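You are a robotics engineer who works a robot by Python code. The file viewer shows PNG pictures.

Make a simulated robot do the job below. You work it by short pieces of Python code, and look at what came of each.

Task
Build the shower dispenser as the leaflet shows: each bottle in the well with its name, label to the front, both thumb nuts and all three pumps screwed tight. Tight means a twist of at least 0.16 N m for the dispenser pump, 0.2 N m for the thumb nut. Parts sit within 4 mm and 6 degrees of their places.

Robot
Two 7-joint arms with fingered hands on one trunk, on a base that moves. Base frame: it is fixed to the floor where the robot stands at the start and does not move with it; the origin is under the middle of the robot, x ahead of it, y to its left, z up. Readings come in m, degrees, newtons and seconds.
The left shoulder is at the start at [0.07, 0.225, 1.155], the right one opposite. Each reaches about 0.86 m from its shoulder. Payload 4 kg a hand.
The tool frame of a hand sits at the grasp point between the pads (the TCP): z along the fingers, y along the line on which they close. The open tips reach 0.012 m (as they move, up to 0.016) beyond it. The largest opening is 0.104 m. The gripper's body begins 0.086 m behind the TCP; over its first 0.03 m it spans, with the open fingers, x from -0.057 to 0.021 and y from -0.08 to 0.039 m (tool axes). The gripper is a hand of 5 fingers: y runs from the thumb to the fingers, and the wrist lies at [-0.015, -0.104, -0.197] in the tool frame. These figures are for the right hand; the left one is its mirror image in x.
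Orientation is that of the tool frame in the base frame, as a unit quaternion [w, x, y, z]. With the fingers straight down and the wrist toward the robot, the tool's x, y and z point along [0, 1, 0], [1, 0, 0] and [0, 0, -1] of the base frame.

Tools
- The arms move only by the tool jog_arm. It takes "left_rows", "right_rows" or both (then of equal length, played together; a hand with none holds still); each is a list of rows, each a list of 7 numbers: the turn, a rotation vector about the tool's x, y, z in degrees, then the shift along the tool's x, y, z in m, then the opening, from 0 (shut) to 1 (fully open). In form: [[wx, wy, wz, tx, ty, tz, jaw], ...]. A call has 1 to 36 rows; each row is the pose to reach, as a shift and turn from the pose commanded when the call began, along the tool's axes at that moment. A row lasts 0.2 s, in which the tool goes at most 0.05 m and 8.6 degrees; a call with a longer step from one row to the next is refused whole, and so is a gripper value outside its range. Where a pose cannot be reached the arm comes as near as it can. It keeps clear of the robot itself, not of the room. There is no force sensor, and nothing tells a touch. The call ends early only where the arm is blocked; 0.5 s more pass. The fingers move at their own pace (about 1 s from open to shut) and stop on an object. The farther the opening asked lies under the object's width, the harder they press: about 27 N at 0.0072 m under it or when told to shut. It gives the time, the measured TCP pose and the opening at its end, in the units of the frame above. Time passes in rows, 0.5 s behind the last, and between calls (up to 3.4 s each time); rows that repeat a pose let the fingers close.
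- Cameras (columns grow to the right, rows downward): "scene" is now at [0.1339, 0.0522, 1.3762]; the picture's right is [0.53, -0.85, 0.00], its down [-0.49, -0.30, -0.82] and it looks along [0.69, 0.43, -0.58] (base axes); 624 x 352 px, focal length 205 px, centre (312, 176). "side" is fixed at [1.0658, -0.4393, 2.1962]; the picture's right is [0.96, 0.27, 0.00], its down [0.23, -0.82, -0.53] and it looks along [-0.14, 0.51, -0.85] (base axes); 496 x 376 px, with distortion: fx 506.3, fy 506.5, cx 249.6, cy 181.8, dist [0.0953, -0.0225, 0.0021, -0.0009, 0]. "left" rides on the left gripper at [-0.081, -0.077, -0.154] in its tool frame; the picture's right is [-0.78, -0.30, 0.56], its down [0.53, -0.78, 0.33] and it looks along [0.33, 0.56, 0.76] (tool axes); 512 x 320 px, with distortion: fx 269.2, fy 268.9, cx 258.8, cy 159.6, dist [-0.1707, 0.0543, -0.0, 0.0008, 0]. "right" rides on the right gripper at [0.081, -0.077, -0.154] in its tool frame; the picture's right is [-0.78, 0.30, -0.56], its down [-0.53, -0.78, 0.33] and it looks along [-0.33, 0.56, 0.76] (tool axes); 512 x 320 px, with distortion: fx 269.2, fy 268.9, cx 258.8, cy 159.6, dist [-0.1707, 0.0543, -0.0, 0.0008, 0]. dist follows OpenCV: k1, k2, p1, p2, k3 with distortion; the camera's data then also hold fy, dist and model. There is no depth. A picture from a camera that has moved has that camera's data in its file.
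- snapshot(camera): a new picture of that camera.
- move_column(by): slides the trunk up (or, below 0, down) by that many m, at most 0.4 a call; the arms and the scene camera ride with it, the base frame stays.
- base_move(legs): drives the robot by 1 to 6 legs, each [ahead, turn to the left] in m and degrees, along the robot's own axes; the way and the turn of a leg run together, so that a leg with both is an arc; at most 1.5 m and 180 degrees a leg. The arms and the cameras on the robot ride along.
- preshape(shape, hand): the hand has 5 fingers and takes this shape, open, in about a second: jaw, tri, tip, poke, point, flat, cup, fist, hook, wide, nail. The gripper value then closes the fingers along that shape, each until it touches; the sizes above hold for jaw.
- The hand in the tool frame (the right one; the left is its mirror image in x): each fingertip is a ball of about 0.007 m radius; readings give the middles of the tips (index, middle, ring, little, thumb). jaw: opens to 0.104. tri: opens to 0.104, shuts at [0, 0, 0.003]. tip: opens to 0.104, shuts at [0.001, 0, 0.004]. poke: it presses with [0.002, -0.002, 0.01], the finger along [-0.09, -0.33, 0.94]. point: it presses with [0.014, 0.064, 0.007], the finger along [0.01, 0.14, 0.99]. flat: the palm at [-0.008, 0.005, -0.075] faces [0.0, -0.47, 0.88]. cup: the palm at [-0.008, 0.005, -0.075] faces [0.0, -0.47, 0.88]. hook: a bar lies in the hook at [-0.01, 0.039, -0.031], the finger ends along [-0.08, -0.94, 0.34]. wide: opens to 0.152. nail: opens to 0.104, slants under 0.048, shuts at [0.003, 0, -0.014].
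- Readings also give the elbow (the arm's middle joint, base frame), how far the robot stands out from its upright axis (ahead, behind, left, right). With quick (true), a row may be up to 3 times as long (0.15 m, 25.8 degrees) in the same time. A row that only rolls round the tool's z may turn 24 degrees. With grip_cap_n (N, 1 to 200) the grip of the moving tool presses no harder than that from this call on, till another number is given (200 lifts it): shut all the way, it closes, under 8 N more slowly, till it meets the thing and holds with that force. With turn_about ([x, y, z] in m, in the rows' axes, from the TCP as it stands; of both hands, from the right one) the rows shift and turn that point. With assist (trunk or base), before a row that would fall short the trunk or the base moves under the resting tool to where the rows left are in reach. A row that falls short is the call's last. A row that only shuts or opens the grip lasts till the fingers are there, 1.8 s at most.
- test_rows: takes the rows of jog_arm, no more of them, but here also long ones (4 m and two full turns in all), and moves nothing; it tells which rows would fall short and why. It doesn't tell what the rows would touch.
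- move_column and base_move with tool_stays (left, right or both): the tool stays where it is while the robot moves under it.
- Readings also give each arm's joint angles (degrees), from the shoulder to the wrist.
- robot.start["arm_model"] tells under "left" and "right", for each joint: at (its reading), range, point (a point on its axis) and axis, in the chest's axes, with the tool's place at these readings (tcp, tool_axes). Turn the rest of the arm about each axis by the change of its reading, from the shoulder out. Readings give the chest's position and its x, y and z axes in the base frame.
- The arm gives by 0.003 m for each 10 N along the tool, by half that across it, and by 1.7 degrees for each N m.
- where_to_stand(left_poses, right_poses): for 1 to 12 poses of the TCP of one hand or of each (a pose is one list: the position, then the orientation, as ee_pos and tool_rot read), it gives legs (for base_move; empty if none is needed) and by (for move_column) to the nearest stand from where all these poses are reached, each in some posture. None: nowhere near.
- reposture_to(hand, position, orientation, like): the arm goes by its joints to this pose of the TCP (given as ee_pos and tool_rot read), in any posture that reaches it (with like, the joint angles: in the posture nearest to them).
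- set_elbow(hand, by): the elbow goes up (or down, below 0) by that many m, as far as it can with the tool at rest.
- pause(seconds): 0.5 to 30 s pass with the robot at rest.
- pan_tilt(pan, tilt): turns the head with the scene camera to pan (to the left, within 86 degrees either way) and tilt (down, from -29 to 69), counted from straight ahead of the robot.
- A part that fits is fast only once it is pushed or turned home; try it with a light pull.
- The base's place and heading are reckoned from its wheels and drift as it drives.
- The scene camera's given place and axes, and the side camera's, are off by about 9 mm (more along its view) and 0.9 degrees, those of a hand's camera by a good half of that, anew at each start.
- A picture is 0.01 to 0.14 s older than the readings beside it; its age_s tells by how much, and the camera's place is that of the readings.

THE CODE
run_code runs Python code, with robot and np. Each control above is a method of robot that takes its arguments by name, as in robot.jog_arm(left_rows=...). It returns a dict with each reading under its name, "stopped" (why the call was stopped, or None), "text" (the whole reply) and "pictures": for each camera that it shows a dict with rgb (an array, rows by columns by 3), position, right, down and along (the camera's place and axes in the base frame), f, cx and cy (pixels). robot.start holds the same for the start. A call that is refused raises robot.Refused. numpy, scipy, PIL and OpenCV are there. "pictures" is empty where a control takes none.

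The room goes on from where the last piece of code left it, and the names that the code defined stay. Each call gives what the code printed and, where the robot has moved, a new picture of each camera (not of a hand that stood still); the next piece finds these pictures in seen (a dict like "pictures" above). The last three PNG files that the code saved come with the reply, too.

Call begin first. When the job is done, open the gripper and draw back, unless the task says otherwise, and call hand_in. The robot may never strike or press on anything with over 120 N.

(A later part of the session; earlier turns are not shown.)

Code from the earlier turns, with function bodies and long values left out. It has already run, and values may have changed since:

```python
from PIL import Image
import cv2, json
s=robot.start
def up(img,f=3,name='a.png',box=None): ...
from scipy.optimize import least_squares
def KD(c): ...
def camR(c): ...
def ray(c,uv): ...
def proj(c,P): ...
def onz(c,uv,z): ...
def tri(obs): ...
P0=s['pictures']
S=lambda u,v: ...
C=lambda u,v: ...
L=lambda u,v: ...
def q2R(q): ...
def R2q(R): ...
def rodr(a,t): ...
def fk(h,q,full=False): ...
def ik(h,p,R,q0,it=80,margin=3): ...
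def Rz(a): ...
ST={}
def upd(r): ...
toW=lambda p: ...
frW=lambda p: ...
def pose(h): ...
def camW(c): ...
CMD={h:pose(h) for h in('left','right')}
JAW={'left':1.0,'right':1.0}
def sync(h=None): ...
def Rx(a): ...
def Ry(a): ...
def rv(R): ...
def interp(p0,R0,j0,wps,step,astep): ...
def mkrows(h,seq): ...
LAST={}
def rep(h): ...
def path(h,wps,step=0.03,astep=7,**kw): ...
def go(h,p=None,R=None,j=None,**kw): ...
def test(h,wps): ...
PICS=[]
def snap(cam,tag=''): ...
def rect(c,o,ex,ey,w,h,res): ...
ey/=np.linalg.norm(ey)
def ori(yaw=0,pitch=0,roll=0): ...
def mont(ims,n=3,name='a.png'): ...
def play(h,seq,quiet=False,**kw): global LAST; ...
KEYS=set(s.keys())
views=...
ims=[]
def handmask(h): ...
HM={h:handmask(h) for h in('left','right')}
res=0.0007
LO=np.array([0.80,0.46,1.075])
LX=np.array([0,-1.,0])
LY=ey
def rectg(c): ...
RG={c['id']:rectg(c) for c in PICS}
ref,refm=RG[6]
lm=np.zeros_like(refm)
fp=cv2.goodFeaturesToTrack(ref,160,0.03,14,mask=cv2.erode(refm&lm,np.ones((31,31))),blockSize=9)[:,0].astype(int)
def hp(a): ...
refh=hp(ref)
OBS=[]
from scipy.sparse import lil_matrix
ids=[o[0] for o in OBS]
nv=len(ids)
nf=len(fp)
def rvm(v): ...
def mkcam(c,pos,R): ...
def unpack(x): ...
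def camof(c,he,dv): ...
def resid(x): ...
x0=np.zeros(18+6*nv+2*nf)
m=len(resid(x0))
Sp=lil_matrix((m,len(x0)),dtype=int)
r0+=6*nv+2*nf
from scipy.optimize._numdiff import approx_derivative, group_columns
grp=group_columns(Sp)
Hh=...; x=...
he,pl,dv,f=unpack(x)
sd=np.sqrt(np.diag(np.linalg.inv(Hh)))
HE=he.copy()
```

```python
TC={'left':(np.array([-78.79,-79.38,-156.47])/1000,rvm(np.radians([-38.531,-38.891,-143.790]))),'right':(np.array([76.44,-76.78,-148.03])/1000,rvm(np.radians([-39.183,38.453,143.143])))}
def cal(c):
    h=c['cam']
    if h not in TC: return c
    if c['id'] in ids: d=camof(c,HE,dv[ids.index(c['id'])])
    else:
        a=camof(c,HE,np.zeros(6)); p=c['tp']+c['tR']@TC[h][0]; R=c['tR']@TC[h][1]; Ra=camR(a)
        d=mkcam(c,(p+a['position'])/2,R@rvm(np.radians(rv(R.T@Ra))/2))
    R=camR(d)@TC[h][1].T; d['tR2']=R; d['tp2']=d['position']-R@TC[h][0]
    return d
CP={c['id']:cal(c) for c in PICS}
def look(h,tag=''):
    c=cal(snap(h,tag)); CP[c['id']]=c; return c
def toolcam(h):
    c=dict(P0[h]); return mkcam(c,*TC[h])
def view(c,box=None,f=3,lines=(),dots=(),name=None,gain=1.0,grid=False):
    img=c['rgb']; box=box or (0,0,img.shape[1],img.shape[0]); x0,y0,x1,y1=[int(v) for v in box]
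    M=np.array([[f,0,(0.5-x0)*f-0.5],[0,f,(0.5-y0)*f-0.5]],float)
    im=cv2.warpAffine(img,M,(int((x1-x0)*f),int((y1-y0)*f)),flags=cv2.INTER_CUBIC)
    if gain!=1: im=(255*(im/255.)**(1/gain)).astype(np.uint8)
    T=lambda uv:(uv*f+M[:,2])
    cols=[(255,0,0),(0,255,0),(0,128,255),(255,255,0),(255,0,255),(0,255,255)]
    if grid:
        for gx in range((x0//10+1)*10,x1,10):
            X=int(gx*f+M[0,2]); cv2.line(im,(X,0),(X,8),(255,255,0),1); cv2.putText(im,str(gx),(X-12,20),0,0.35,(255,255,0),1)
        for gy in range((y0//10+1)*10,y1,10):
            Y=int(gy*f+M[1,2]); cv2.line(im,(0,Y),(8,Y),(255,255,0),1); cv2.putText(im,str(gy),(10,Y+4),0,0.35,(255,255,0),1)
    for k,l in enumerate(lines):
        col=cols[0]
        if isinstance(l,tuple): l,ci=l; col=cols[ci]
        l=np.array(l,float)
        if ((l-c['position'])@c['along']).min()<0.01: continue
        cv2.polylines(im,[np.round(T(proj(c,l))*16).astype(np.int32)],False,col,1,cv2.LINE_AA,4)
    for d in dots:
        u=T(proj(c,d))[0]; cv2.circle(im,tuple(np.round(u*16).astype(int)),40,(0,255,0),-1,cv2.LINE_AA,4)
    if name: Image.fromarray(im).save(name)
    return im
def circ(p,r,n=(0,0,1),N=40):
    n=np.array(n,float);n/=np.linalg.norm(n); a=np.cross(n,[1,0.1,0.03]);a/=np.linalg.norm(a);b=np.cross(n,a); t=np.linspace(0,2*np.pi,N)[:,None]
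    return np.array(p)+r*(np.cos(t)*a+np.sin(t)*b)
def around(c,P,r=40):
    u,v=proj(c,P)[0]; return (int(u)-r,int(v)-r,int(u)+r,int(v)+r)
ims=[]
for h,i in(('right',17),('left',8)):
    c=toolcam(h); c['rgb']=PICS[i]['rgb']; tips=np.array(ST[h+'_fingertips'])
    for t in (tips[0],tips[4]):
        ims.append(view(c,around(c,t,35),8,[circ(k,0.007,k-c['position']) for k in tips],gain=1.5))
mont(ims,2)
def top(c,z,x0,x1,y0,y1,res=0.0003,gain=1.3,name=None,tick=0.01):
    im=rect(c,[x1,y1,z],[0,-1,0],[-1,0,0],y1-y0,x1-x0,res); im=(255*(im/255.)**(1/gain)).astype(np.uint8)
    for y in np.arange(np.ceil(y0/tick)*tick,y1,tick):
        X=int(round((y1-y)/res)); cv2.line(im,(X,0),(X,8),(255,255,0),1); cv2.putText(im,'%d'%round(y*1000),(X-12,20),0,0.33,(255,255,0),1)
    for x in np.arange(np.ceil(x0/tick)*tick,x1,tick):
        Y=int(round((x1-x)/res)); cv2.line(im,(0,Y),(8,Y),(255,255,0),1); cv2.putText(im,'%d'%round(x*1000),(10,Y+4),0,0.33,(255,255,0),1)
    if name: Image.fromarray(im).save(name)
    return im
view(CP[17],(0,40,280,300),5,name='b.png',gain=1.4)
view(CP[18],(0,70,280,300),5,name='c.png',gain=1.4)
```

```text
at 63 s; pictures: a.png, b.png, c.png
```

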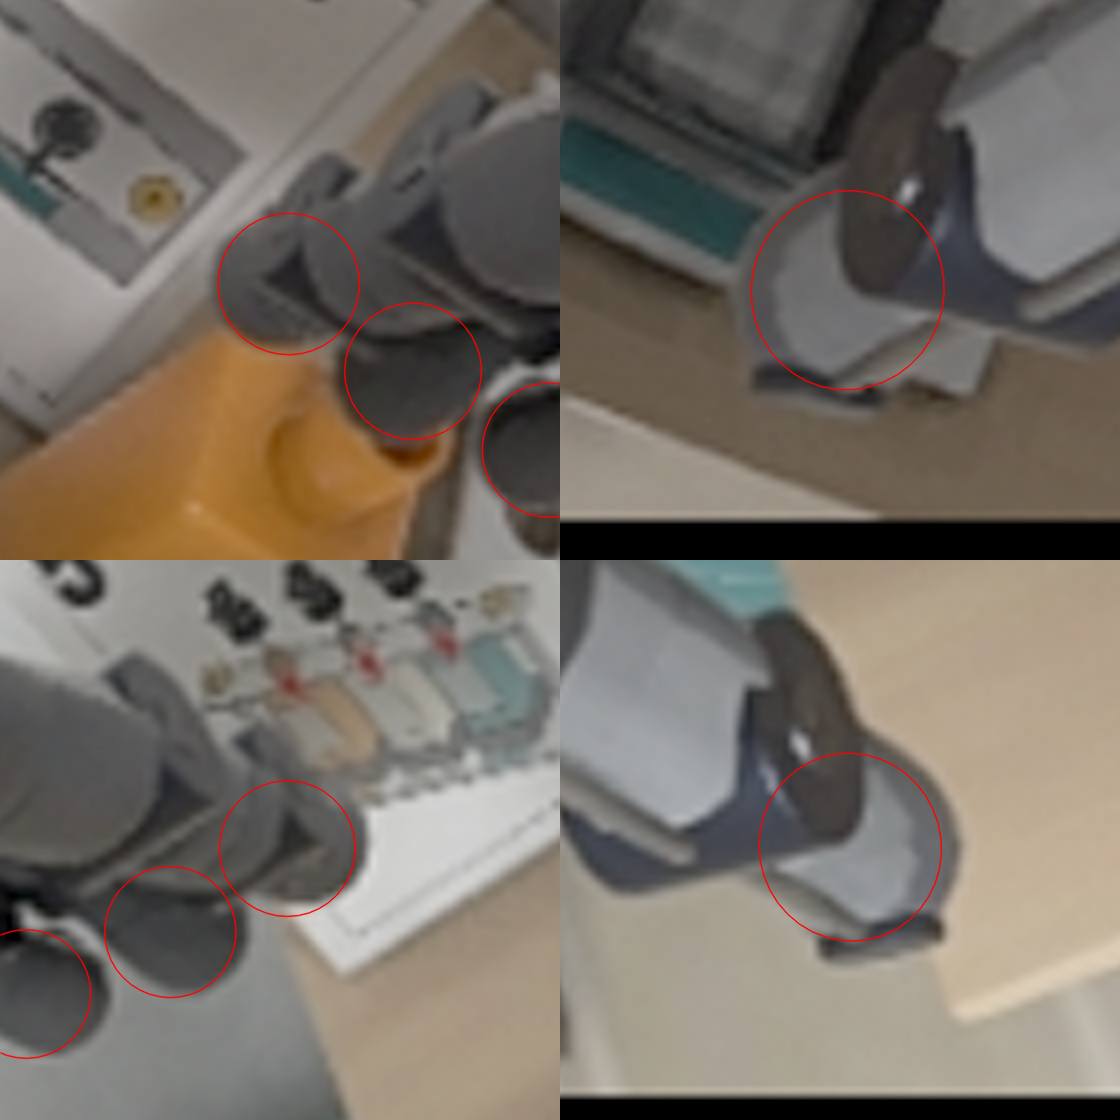

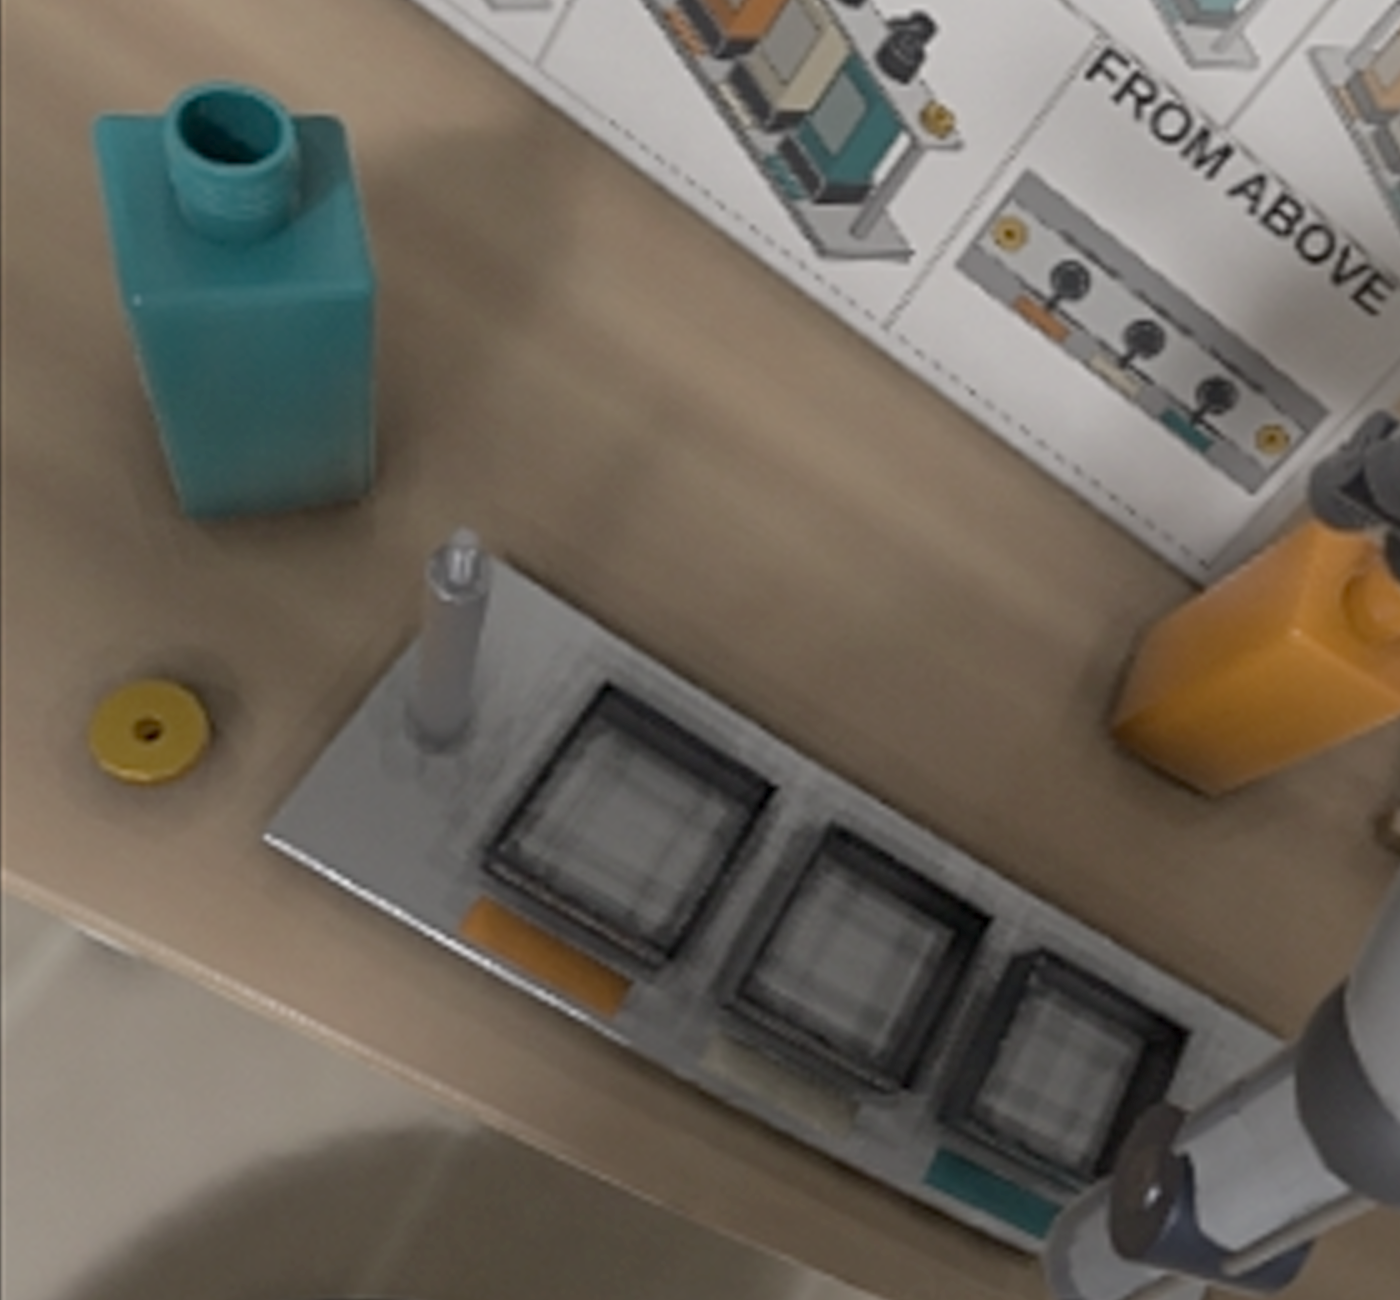

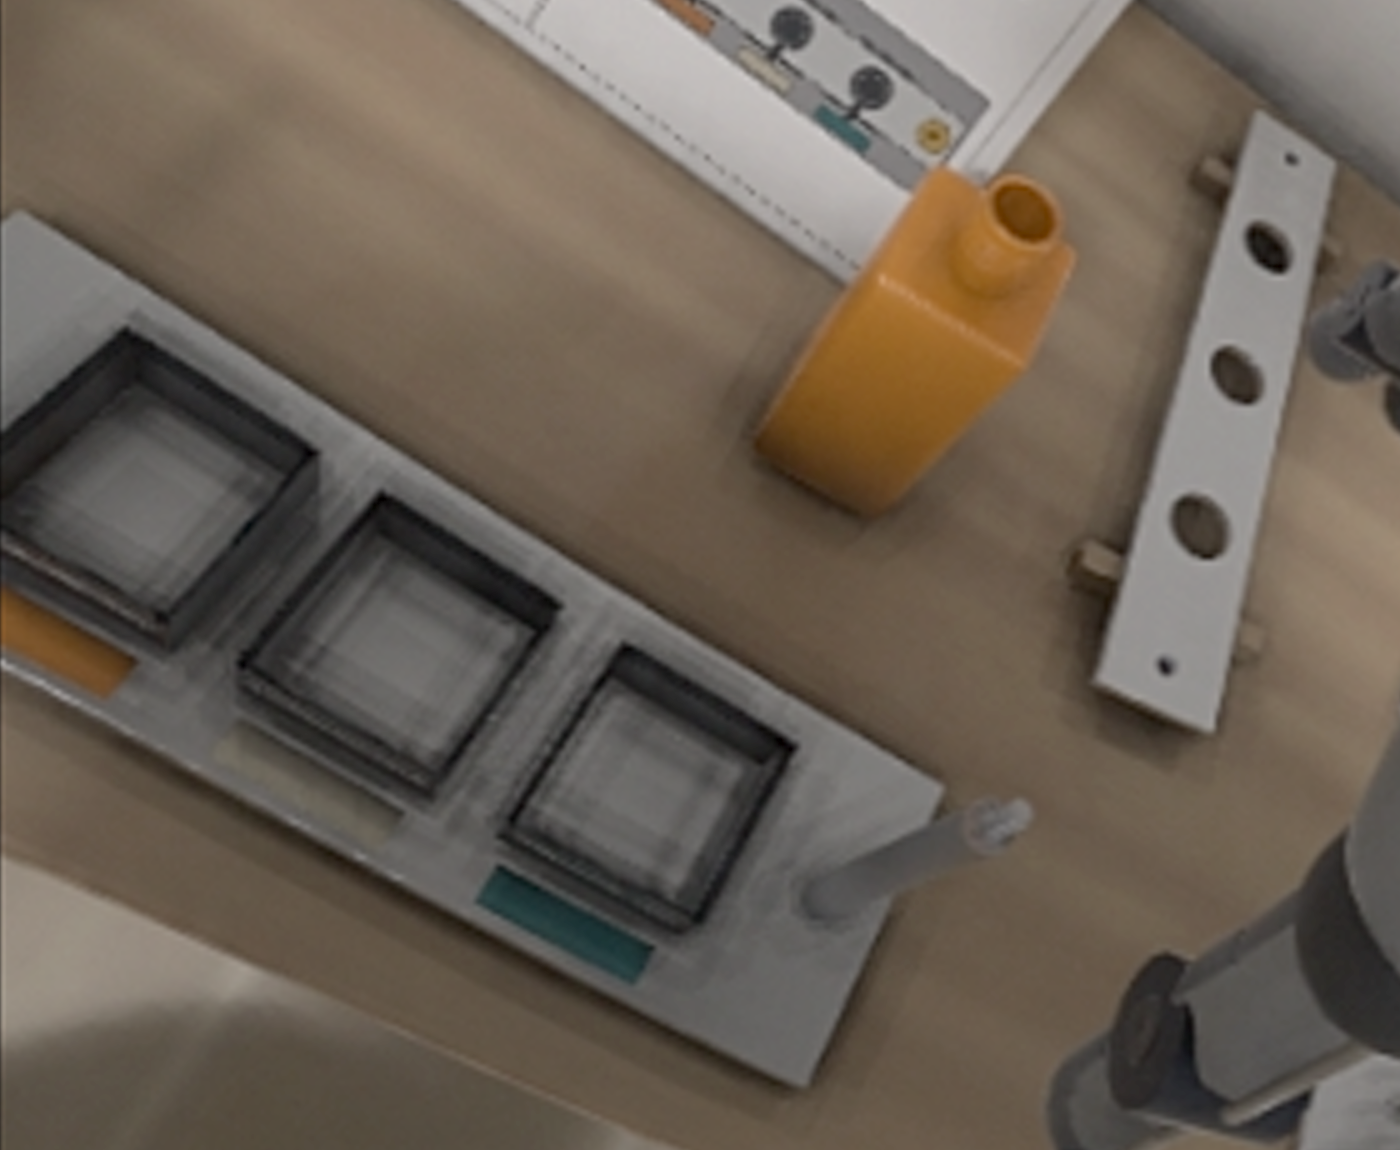

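```python
def px(i,box,f): return lambda u,v:(CP[i],(box[0]+(u+.5)/f-.5,box[1]+(v+.5)/f-.5))
A=px(17,(0,40),5);B=px(18,(0,70),5)
for k,v in {'w1BL':[A(608,683),B(127,328)],'w1BR':[A(777,788),B(320,452)],'w2BL':[A(833,822),B(381,492)],'w2BR':[A(994,917),B(564,605)],'w3BL':[A(1040,946),B(623,643)],'w3BR':[A(1192,1030),B(799,745)],
 'w2FR':[A(908,1088),B(433,788)],'w2FL':[A(728,1000),B(238,662)],'baseBL':[A(485,555),B(20,208)],'tealtagBL':[A(940,1148),B(498,866)],'orgtagFR':[A(615,1017),B(108,697)],'orgbot':[A(1112,735),B(754,444)],'orgbot2':[A(1215,797),B(868,516)],'orgsh':[A(1295,634),B(881,279)]}.items(): print(k,*tri(v))
ims=[view(CP[5],around(CP[5],[0.485,0.297,0.89],55),6,gain=1.2),view(CP[16],around(CP[16],[0.757,-0.284,0.89],55),6,gain=1.4)]
ims+=[view(CP[20],around(CP[20],[0.757,-0.284,0.89],55),6,gain=1.4),view(CP[19],around(CP[19],[0.584,0.008,0.89],55),6,gain=1.4)]
mont(ims,2)
view(P0['right'],(0,0,180,90),8,name='b.png',gain=1.6)
```

```text
w1BL [0.4803 0.1514 0.8378] [[0.1, -0.1], [-0.1, 0.1]]
w1BR [0.4802 0.0963 0.8345] [[0.0, -0.0], [-0.0, 0.0]]
w2BL [0.4795 0.0775 0.8352] [[-0.1, 0.1], [0.1, -0.1]]
w2BR [0.4784 0.0216 0.8358] [[-0.0, 0.1], [0.0, -0.1]]
w3BL [0.4792 0.0029 0.8307] [[0.0, -0.0], [-0.0, 0.0]]
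w3BR [ 0.477  -0.0532  0.8361] [[-0.0, 0.1], [0.1, -0.1]]
w2FR [0.4212 0.0238 0.8357] [[-0.5, 0.8], [0.6, -0.8]]
w2FL [0.423  0.0793 0.8338] [[0.6, -0.8], [-0.8, 0.9]]
baseBL [0.5031 0.2028 0.8111] [[0.3, -0.4], [-0.4, 0.4]]
tealtagBL [ 0.415  -0.0001  0.8116] [[-0.0, 0.0], [0.0, -0.0]]
orgtagFR [0.4069 0.1017 0.8123] [[0.0, -0.0], [-0.0, 0.0]]
orgbot [0.5676 0.0016 0.8062] [[0.2, -0.2], [-0.2, 0.2]]
orgbot2 [ 0.5655 -0.0421  0.8108] [[-0.0, 0.0], [0.0, -0.0]]
orgsh [ 0.5686 -0.0004  0.9183] [[-0.1, 0.1], [0.1, -0.1]]
at 63 s; pictures: a.png, b.png
```

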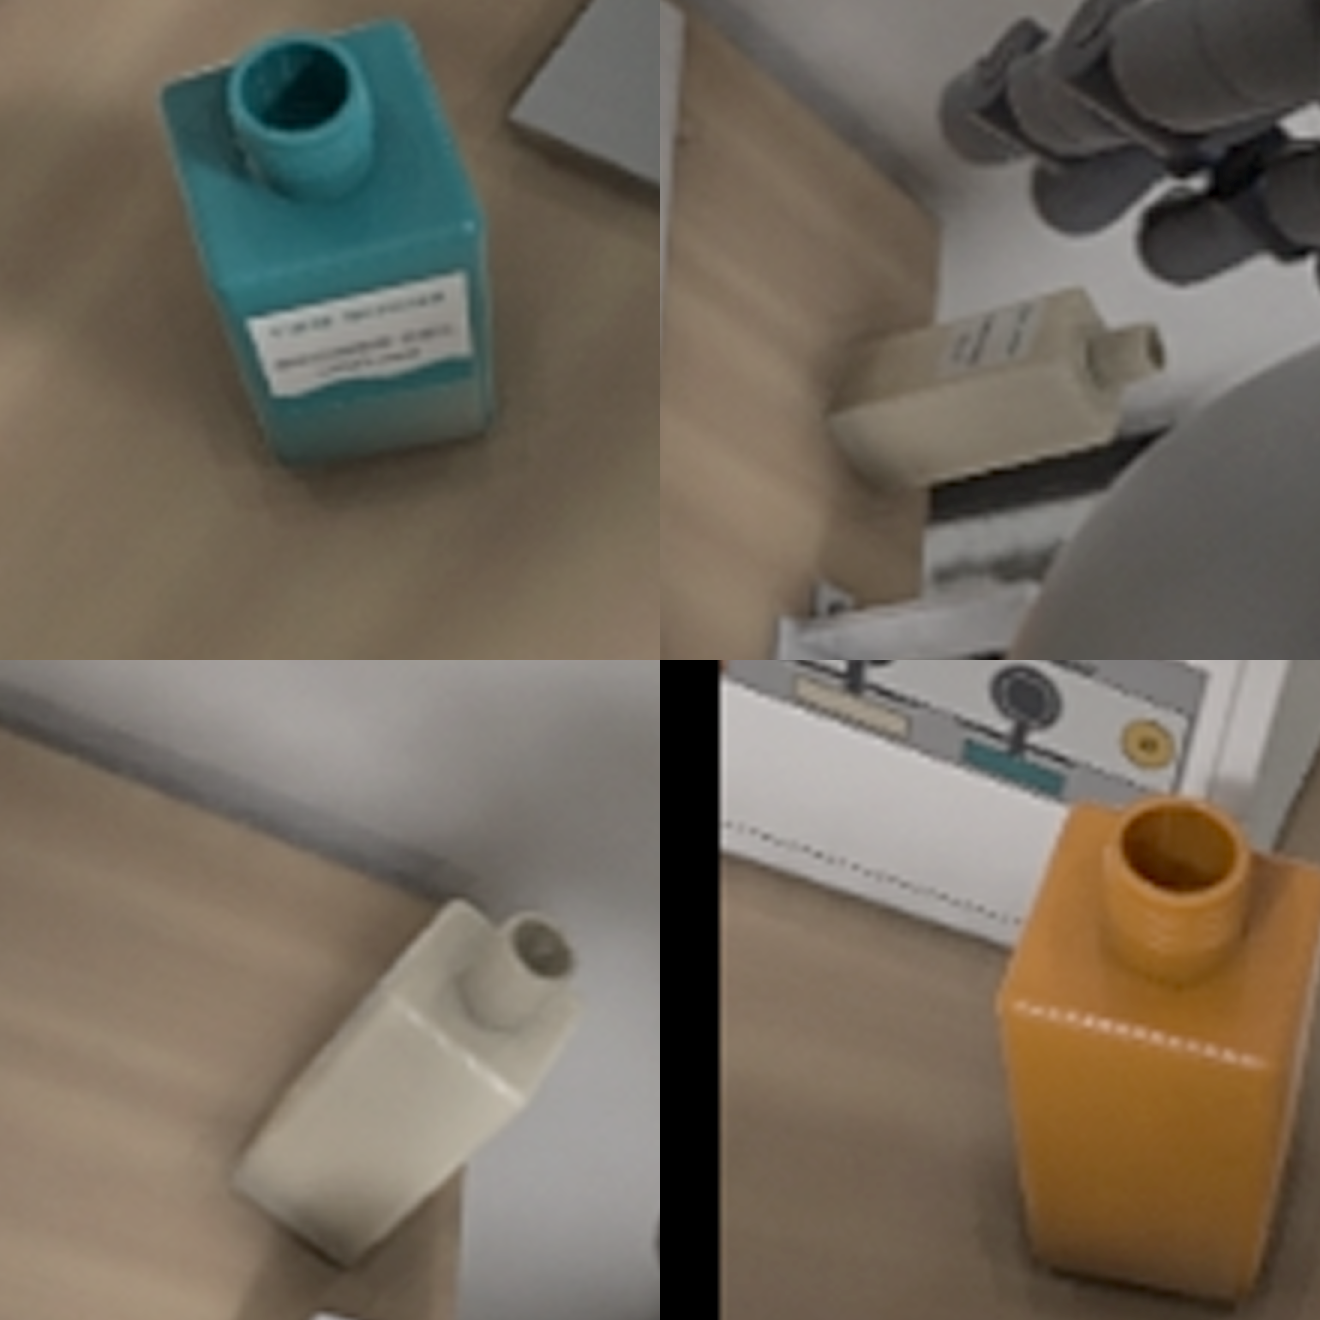

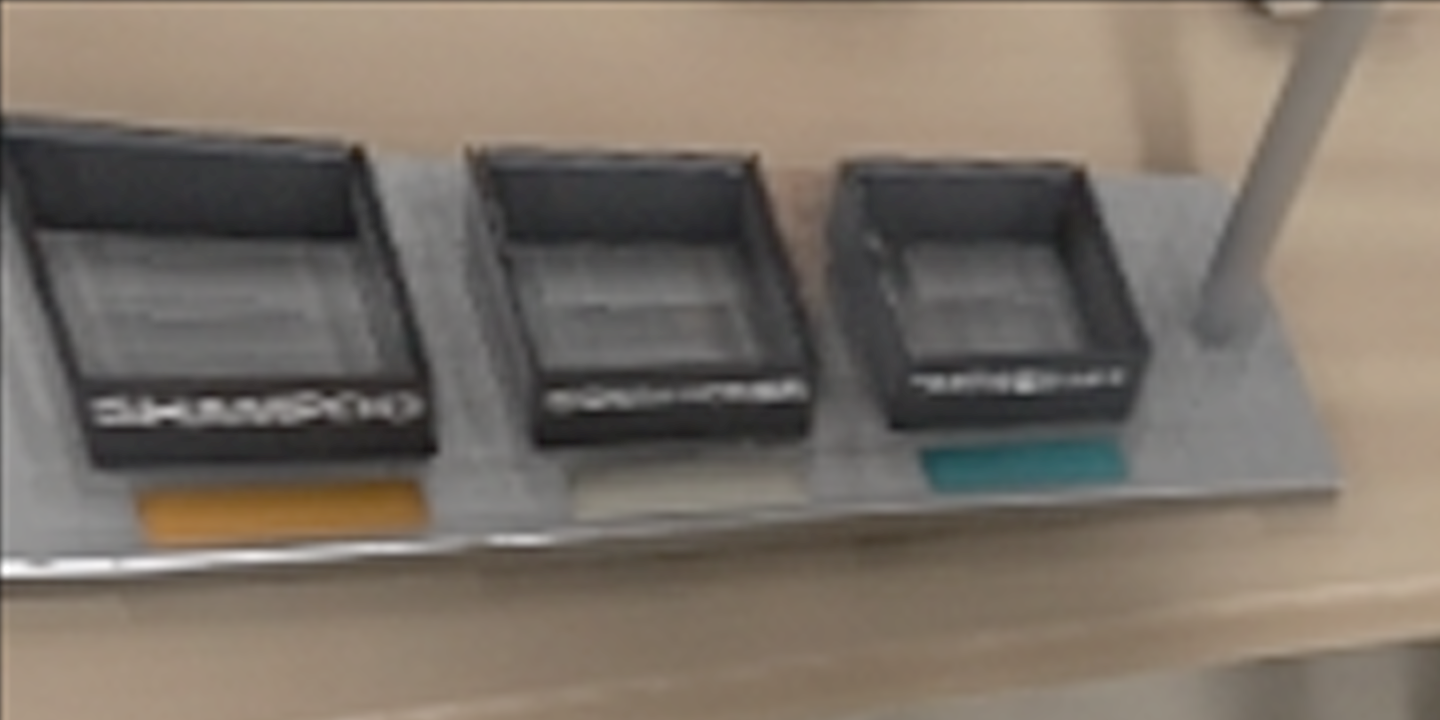

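```python
from scipy.ndimage import map_coordinates
def seg(a,b,n=12,t0=0.1,t1=0.9):
    t=np.linspace(t0,t1,n)[:,None]; return np.array(a)*(1-t)+np.array(b)*t
def edgefit(model,x0,cams,sig,srs=(5,3,2,1.5,1.5),mask=True,thr=2.0,verbose=True,xprior=None):
    x=np.array(x0,float); sig=np.array(sig,float); xp=np.array(x0 if xprior is None else xprior,float)
    imgs=[cv2.GaussianBlur(c['rgb'].astype(np.float32),(0,0),0.6) for c in cams]
    for sr in srs:
        data=[]; xv=x.copy()
        for c,im in zip(cams,imgs):
            Ls=model(x,c,xv); U=[];N=[];W=[]
            for l in Ls:
                uv=proj(c,l); t=np.gradient(uv,axis=0); t/=np.linalg.norm(t,axis=1)[:,None]+1e-9; n=np.c_[-t[:,1],t[:,0]]
                ss=np.arange(-sr-0.5,sr+0.51,0.25); Q=uv[:,None]+ss[None,:,None]*n[:,None]
                V=np.stack([map_coordinates(im[...,k],[Q[...,1],Q[...,0]],order=1,mode='nearest') for k in range(3)],-1)
                G=np.linalg.norm(V[:,4:]-V[:,:-4],axis=-1); sc=ss[2:-2]
                k=np.argmax(G*np.exp(-(sc/(1.5*sr))**2),1); g=G[np.arange(len(k)),k]
                kk=np.clip(k,1,len(sc)-2); ar=np.arange(len(k)); den=G[ar,kk-1]-2*G[ar,kk]+G[ar,kk+1]
                off=np.clip(np.where(den<-1e-6,0.5*(G[ar,kk-1]-G[ar,kk+1])/np.minimum(den,-1e-6),0),-1,1)*0.25
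                u=uv+(sc[kk]+off)[:,None]*n
                ok=(g>thr)&(k>0)&(k<len(sc)-1)&(uv[:,0]>3)&(uv[:,1]>3)&(uv[:,0]<im.shape[1]-4)&(uv[:,1]<im.shape[0]-4)
                mk=c.get('mask',HM.get(c['cam']) if mask else None)
                if mk is not None: ok&=mk[np.clip(uv[:,1].astype(int),0,mk.shape[0]-1),np.clip(uv[:,0].astype(int),0,mk.shape[1]-1)]>0
                U.append(u);N.append(n);W.append(ok*np.minimum(1,np.sqrt(g/15)))
            data.append((np.vstack(U),np.vstack(N),np.concatenate(W)))
        def f(z):
            xx=xp+z*sig
            return np.concatenate([(((proj(c,np.vstack(model(xx,c,xv)))-U)*N).sum(1)*W)/0.4 for c,(U,N,W) in zip(cams,data)]+[z])
        o=least_squares(f,(x-xp)/sig,loss='soft_l1',diff_step=None,x_scale=1.0,max_nfev=15); x=xp+o.x*sig
    if verbose:
        n=sum((d[2]>0).sum() for d in data); print('fit',x,'n',n,'rms px',round(float(np.sqrt((o.fun[:-len(x)]**2).sum()/max(n,1))*0.4),2))
    return x
def cylsil(c,p,r,z0,z1,ax=(0,0,1),n=8):
    ax=np.array(ax,float); d=np.array(p)-c['position']; d=d-ax*(d@ax); D=np.linalg.norm(d); d/=D; t=np.cross(ax,d); sn=r/D; cs=np.sqrt(max(0,1-sn*sn))
    return [seg(p+r*(sg*t*cs-d*sn)+ax*z0,p+r*(sg*t*cs-d*sn)+ax*z1,n) for sg in(1,-1)]
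def boxsil(c,p,R,hx,hy,z0,z1,rr,pv=None,Rv=None,n=12,bottom=True):
    # silhouette edges of a rounded box; visibility from (pv,Rv)
    pv=p if pv is None else pv; Rv=R if Rv is None else Rv
    e=(c['position']-pv)@Rv; lo=np.array([-hx,-hy,z0]);hi=np.array([hx,hy,z1]); out=[]
    vis=lambda a,sg:(e[a]>hi[a]-rr) if sg>0 else (e[a]<lo[a]+rr)
    for k in range(3):
        a,b=[i for i in range(3) if i!=k]
        for sa in(-1,1):
            for sb in(-1,1):
                if vis(a,sa)==vis(b,sb): continue
                if not bottom and b==2 and sb<0: continue
                q=np.zeros(3); q[a]=(hi[a]-rr) if sa>0 else lo[a]+rr; q[b]=(hi[b]-rr) if sb>0 else lo[b]+rr
                d=q-e; nn=np.zeros(3); nn[a],nn[b]=-d[b],d[a]; nn/=np.linalg.norm(nn)
                if nn[a]*sa+nn[b]*sb<0: nn=-nn
                q0=q+nn*rr; q1=q0.copy(); q0[k]=lo[k]; q1[k]=hi[k]
                out.append(p+seg(q0,q1,n)@R.T)
    return out
def bottleM(x,c,xv):
    # x,y,yaw,half,zb,zs,zt,rin,rout
    p=np.array([x[0],x[1],0]); 
    return boxsil(c,p,Rz(x[2]),x[3],x[3],x[4],x[5],0.003,np.array([xv[0],xv[1],0]),Rz(xv[2]))+[circ(p+[0,0,x[6]],x[7],N=24)]
# seeds
def darkc(c,P,r=14):
    return proj(c,P)[0]
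print(tri([A(229,130),px(5,around(CP[5],[0.485,0.297,0.89],55),6)(298,88)]))
print(tri([B(1025,212),px(19,around(CP[19],[0.584,0.008,0.89],55),6)(1178-660,847-660)]))
print(tri([px(16,around(CP[16],[0.757,-0.284,0.89],55),6)(1155-660,350),px(20,around(CP[20],[0.757,-0.284,0.89],55),6)(541,947-660)]))
T5=px(5,around(CP[5],[0.485,0.297,0.89],55),6)
print([onz(*T5(*u),0.919) for u in((222,290),(478,222))])
T20=px(20,around(CP[20],[0.757,-0.284,0.89],55),6)
print([onz(*T20(*u),0.919) for u in((385,990-660),(525,1100-660),(458,900-660))])
```

```text
(array([0.5004, 0.2743, 0.9454]), [[-0.1, 0.0], [-0.0, -0.0]])
(array([ 0.5943, -0.0214,  0.9439]), [[-0.0, 0.2], [-0.1, -0.3]])
(array([ 0.7547, -0.3199,  0.9447]), [[0.0, -0.1], [-0.0, 0.1]])
[array([0.4989, 0.3074, 0.919 ]), array([0.4686, 0.2728, 0.919 ])]
[array([ 0.7423, -0.2872,  0.919 ]), array([ 0.7242, -0.332 ,  0.919 ]), array([ 0.783, -0.306,  0.919])]
at 63 s; pictures: none, as the robot has not moved
```

```python
sg=[.005,.005,5,.002,.003,.003,.003,.002]
BT={}
for nm,x0,vs in(('teal',[0.5004,0.2743,138,0.024,0.805,0.920,0.945,0.0095],[2,3,5,6,8,9,14,15,17]),('orange',[0.5943,-0.0214,0,0.024,0.805,0.920,0.945,0.0095],[10,13,16,18,19,15]),('cream',[0.7547,-0.3199,68,0.024,0.805,0.920,0.945,0.0095],[13,16,19,20,11])):
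    BT[nm]=edgefit(bottleM,x0,[CP[i] for i in vs],sg,srs=(3,2,2,1.5,1.5))
ims=[]
for nm,vs in(('teal',[5,9,17]),('orange',[10,16,19]),('cream',[16,19,20])):
    x=BT[nm]
    for i in vs: ims.append(view(CP[i],around(CP[i],[x[0],x[1],0.89],55),4,bottleM(x,CP[i],x),gain=1.3))
mont(ims,3)
```

```text
fit [  0.5012   0.2743 136.7697   0.0244   0.8016   0.919    0.9459   0.0093] n 814 rms px 0.41
fit [ 0.5938 -0.0216  3.093   0.0248  0.7998  0.9174  0.9441  0.0093] n 525 rms px 0.41
fit [ 0.7541 -0.3191 68.8402  0.0246  0.8029  0.9196  0.9457  0.0089] n 322 rms px 0.52
at 63 s; pictures: a.png
```

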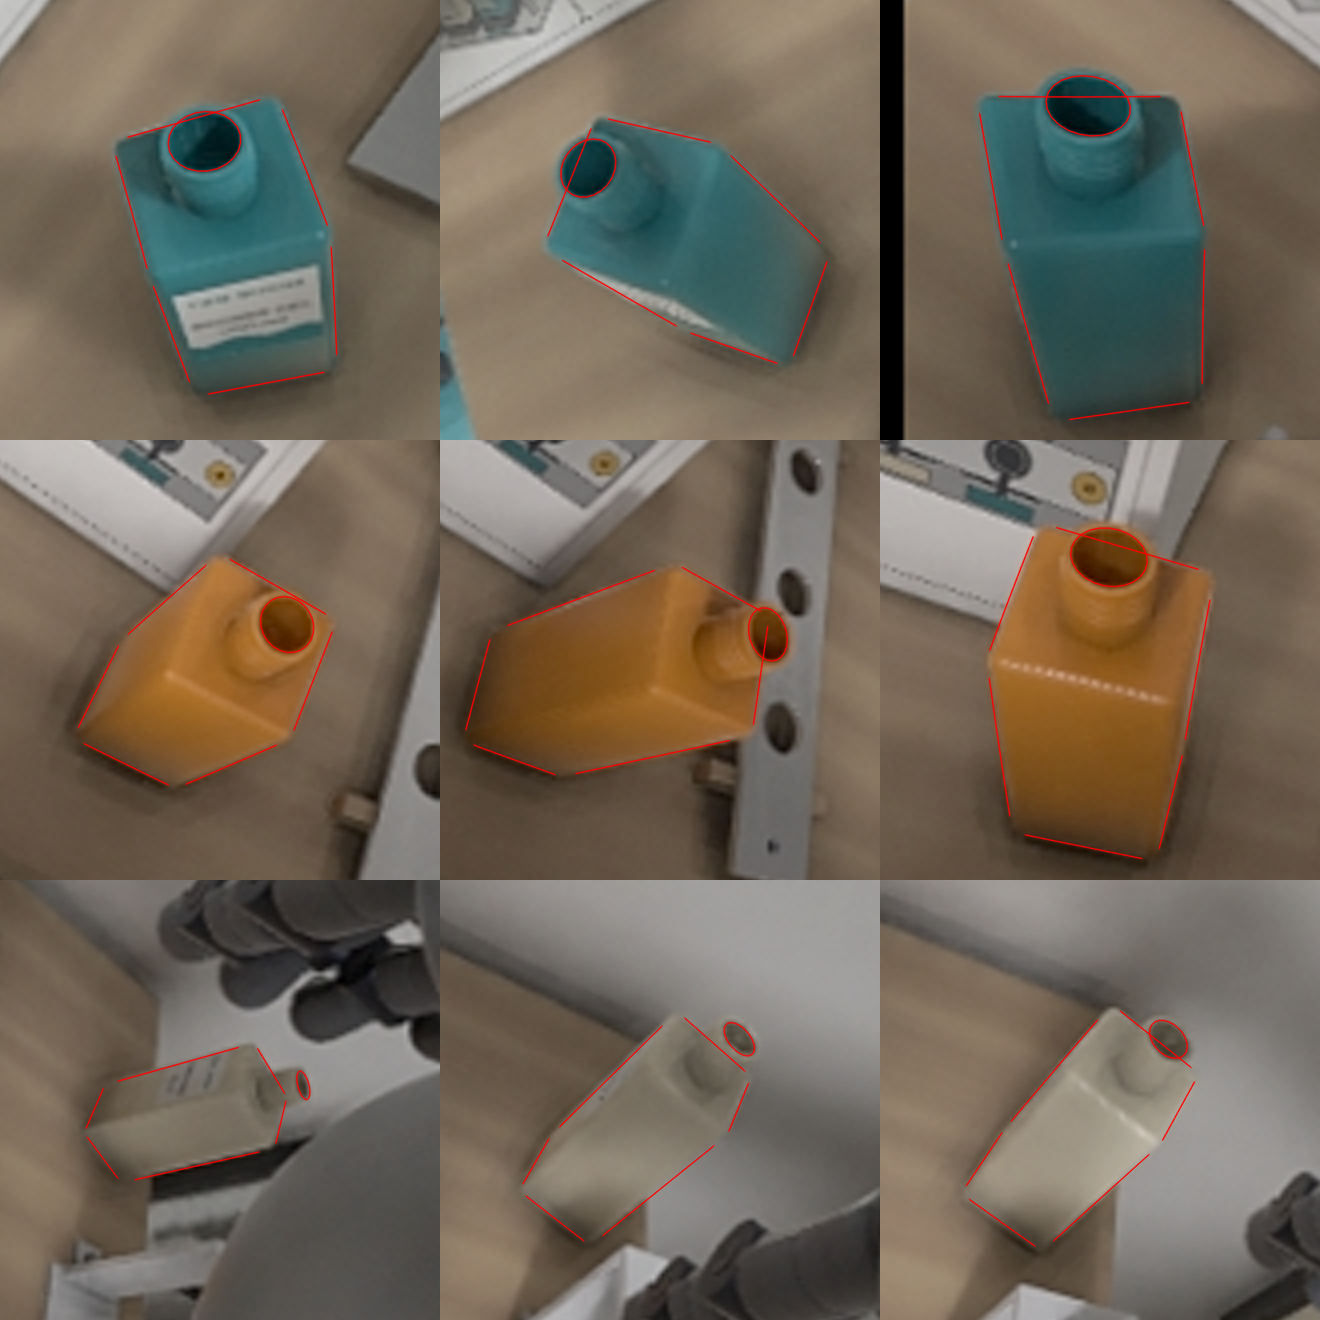

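```python
def sq(p,R,hx,hy,z,n=10):
    q=[p+R@np.array([a*hx,b*hy,z]) for a,b in((1,1),(1,-1),(-1,-1),(-1,1))]
    return [seg(q[i],q[(i+1)%4],n) for i in range(4)]
def baseM(x,c,xv):
    # x,y,yaw,pitch,wellhalf,zw,zp,hx,hy,postY,postr,zpost,studr,zstud
    p=np.array([x[0],x[1],0]);R=Rz(x[2]);pv=np.array([xv[0],xv[1],0]);Rv=Rz(xv[2]); L=[]
    for k in(-1,0,1):
        o=R@[0,k*x[3],0]
        L+=boxsil(c,p+o,R,x[4],x[4],x[6],x[5],0.0001,pv+Rv@[0,k*xv[3],0],Rv,n=8,bottom=False)
    L+=sq(p,R,x[7],x[8],x[6],20)
    for k in(-1,1):
        L+=cylsil(c,p+R@[0,k*x[9],0],x[10],0.83,x[11],n=14)
    return L
xb=edgefit(baseM,[0.450,0.0505,-1.2,0.0745,0.028,0.835,0.811,0.05,0.152,0.133,0.006,0.92],[CP[i] for i in (6,8,9,10,13,16,17,18,19)],[.005,.005,3,.002,.002,.003,.003,.005,.005,.005,.002,.00001],srs=(3,3,2,1.5,1.5))
ims=[view(CP[i],b,3,baseM(xb,CP[i],xb),gain=1.4) for i,b in((17,(30,110,270,310)),(18,(0,100,240,300)),(13,(30,140,290,320+20)),(9,(290,90,530,290)))]
ims[2]=ims[2][:600,:720]
mont(ims,2)
ims=[]
for i,k in((17,1),(14,1),(15,1),(9,1),(6,1),(18,-1),(19,-1),(13,-1),(10,-1)):
    P=np.array([xb[0],xb[1],0])+Rz(xb[2])@[0,k*xb[9],0]
    ims.append(view(CP[i],around(CP[i],P+[0,0,0.93],20),10,[circ(P+[0,0,0.925],0.006),(circ(P+[0,0,0.945],0.003),1)],gain=1.3))
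mont(ims,3,'b.png')
```

```text
fit [ 0.4509  0.0501 -1.144   0.0748  0.0286  0.8356  0.809   0.0499  0.1543  0.1346  0.0065  0.92  ] n 1301 rms px 0.35
at 63 s; pictures: a.png, b.png
```

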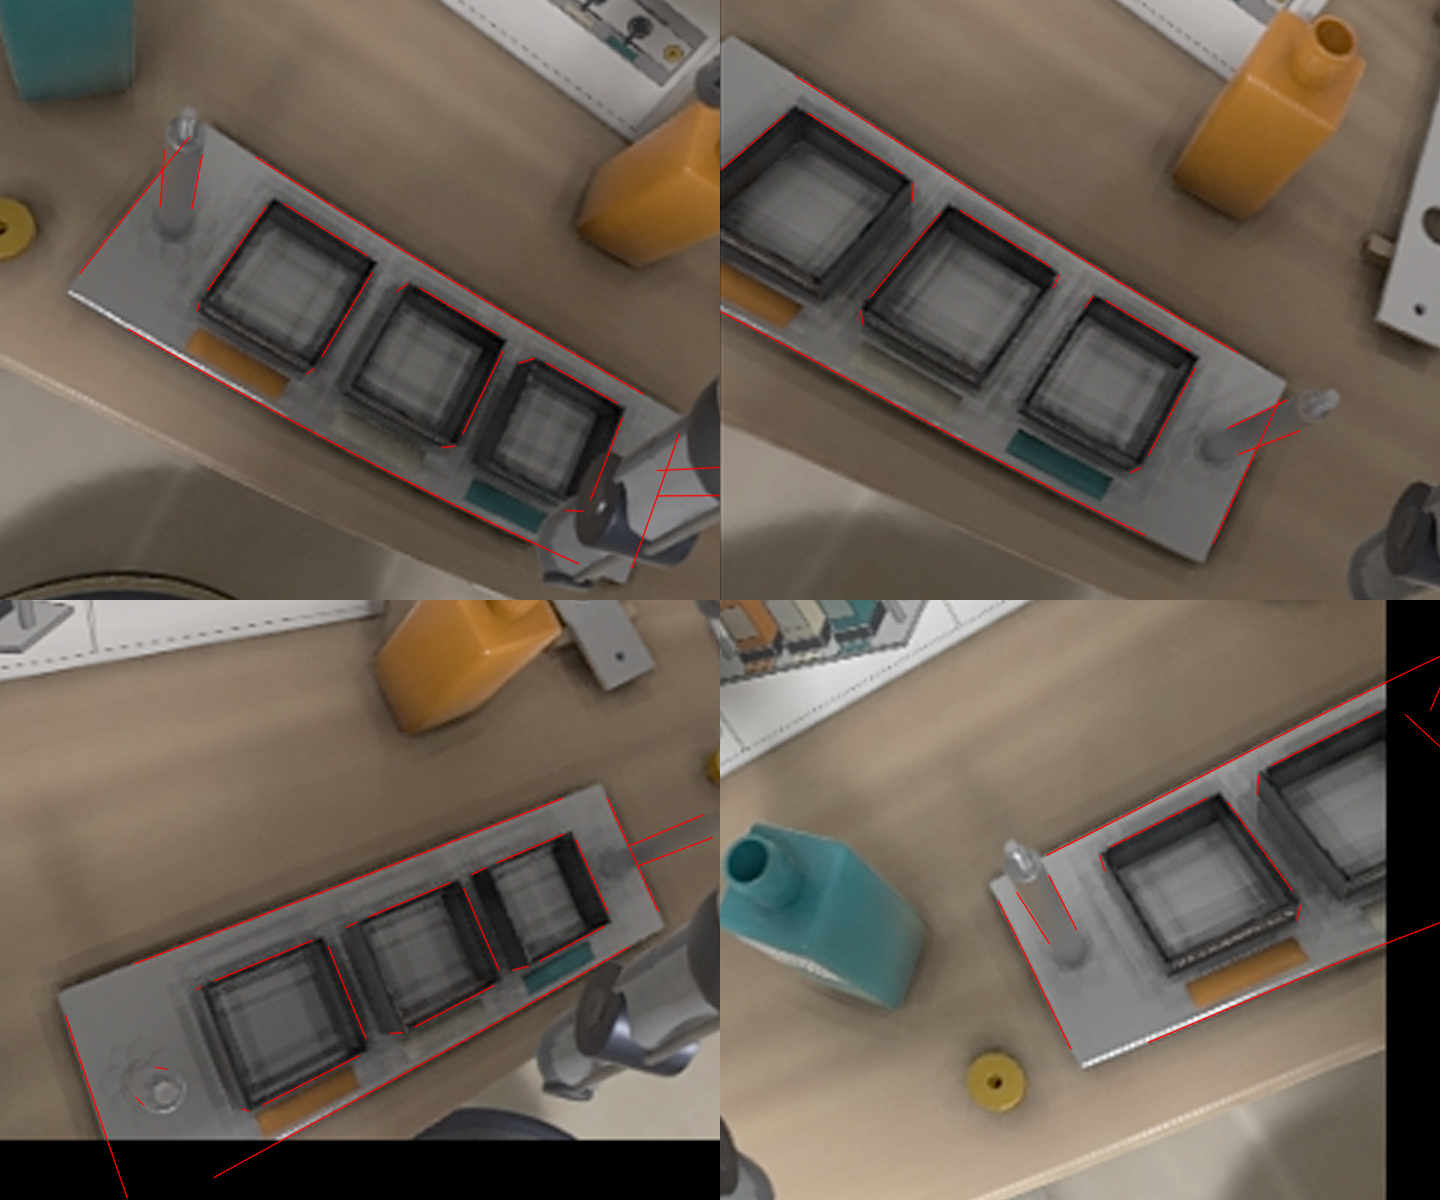

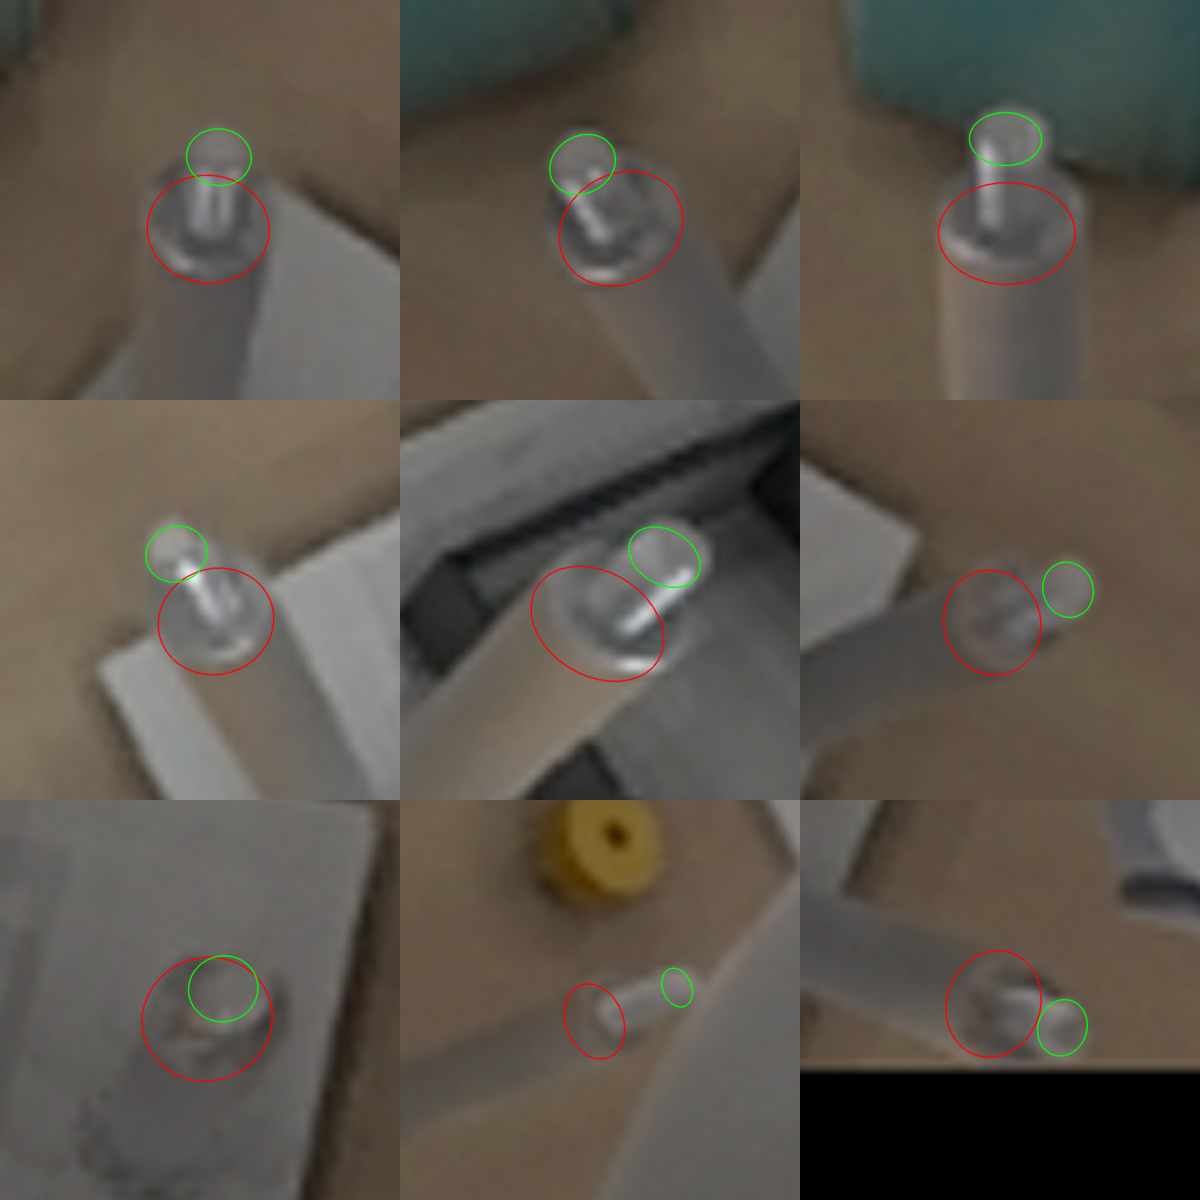

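```python
KEYS|={"right joints allow a turn about the tool's z of","left joints allow a turn about the tool's z of"}
go('right',[0.55,-0.10,1.08],ori(-20,0))
upd(robot.preshape(shape='tri',hand='right')); JAW['right']=1
ims=[]
for j in(1,0.7,0.46,0.3,0.15):
    go('right',j=j,quiet=True); print(j,ST['right_width'],ST['right_fingertips']); ims.append(look('right','tri%g'%j)['rgb'])
ims.append(snap('scene')['rgb'][:320,56:568])
go('right',j=1,quiet=True)
mont(ims)
```

```text
right p [ 0.5498 -0.0972  1.0807] err mm [-0.2  2.8  0.7] rot err [ 0.02 -0.11  0.29] w 0.1036 q [100.6, 29.9, -102.7, 109.3, -120.5, 86.6, -77.9] elb [ 0.36 -0.37  1.33] t 65.0
1 0.1018 [[0.0079, 0.0581, 0.0029], [-0.0087, 0.0591, 0.0045], [-0.0254, -0.0082, -0.055], [-0.0364, -0.0089, -0.0608], [-0.0006, -0.0598, 0.002]]
0.7 0.0702 [[0.0085, 0.0418, 0.0042], [-0.0089, 0.0431, 0.0043], [-0.0253, -0.0069, -0.0564], [-0.0375, -0.0094, -0.0616], [0.0002, -0.0409, 0.0025]]
0.46 0.0461 [[0.0081, 0.0296, 0.004], [-0.009, 0.0299, 0.0038], [-0.0253, -0.0069, -0.0564], [-0.0364, -0.0082, -0.0621], [0.0002, -0.0311, 0.0026]]
0.3 0.0279 [[0.0097, 0.0205, 0.0039], [-0.0087, 0.0196, 0.0036], [-0.0253, -0.0069, -0.0564], [-0.0364, -0.0082, -0.0621], [-0.0009, -0.0185, 0.0022]]
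0.15 0.0131 [[0.0084, 0.0131, 0.0039], [-0.0089, 0.0139, 0.0038], [-0.0253, -0.0069, -0.0564], [-0.0364, -0.0082, -0.0621], [-0.0001, -0.0109, 0.0016]]
at 72 s; pictures: scene, right, side, a.png
```

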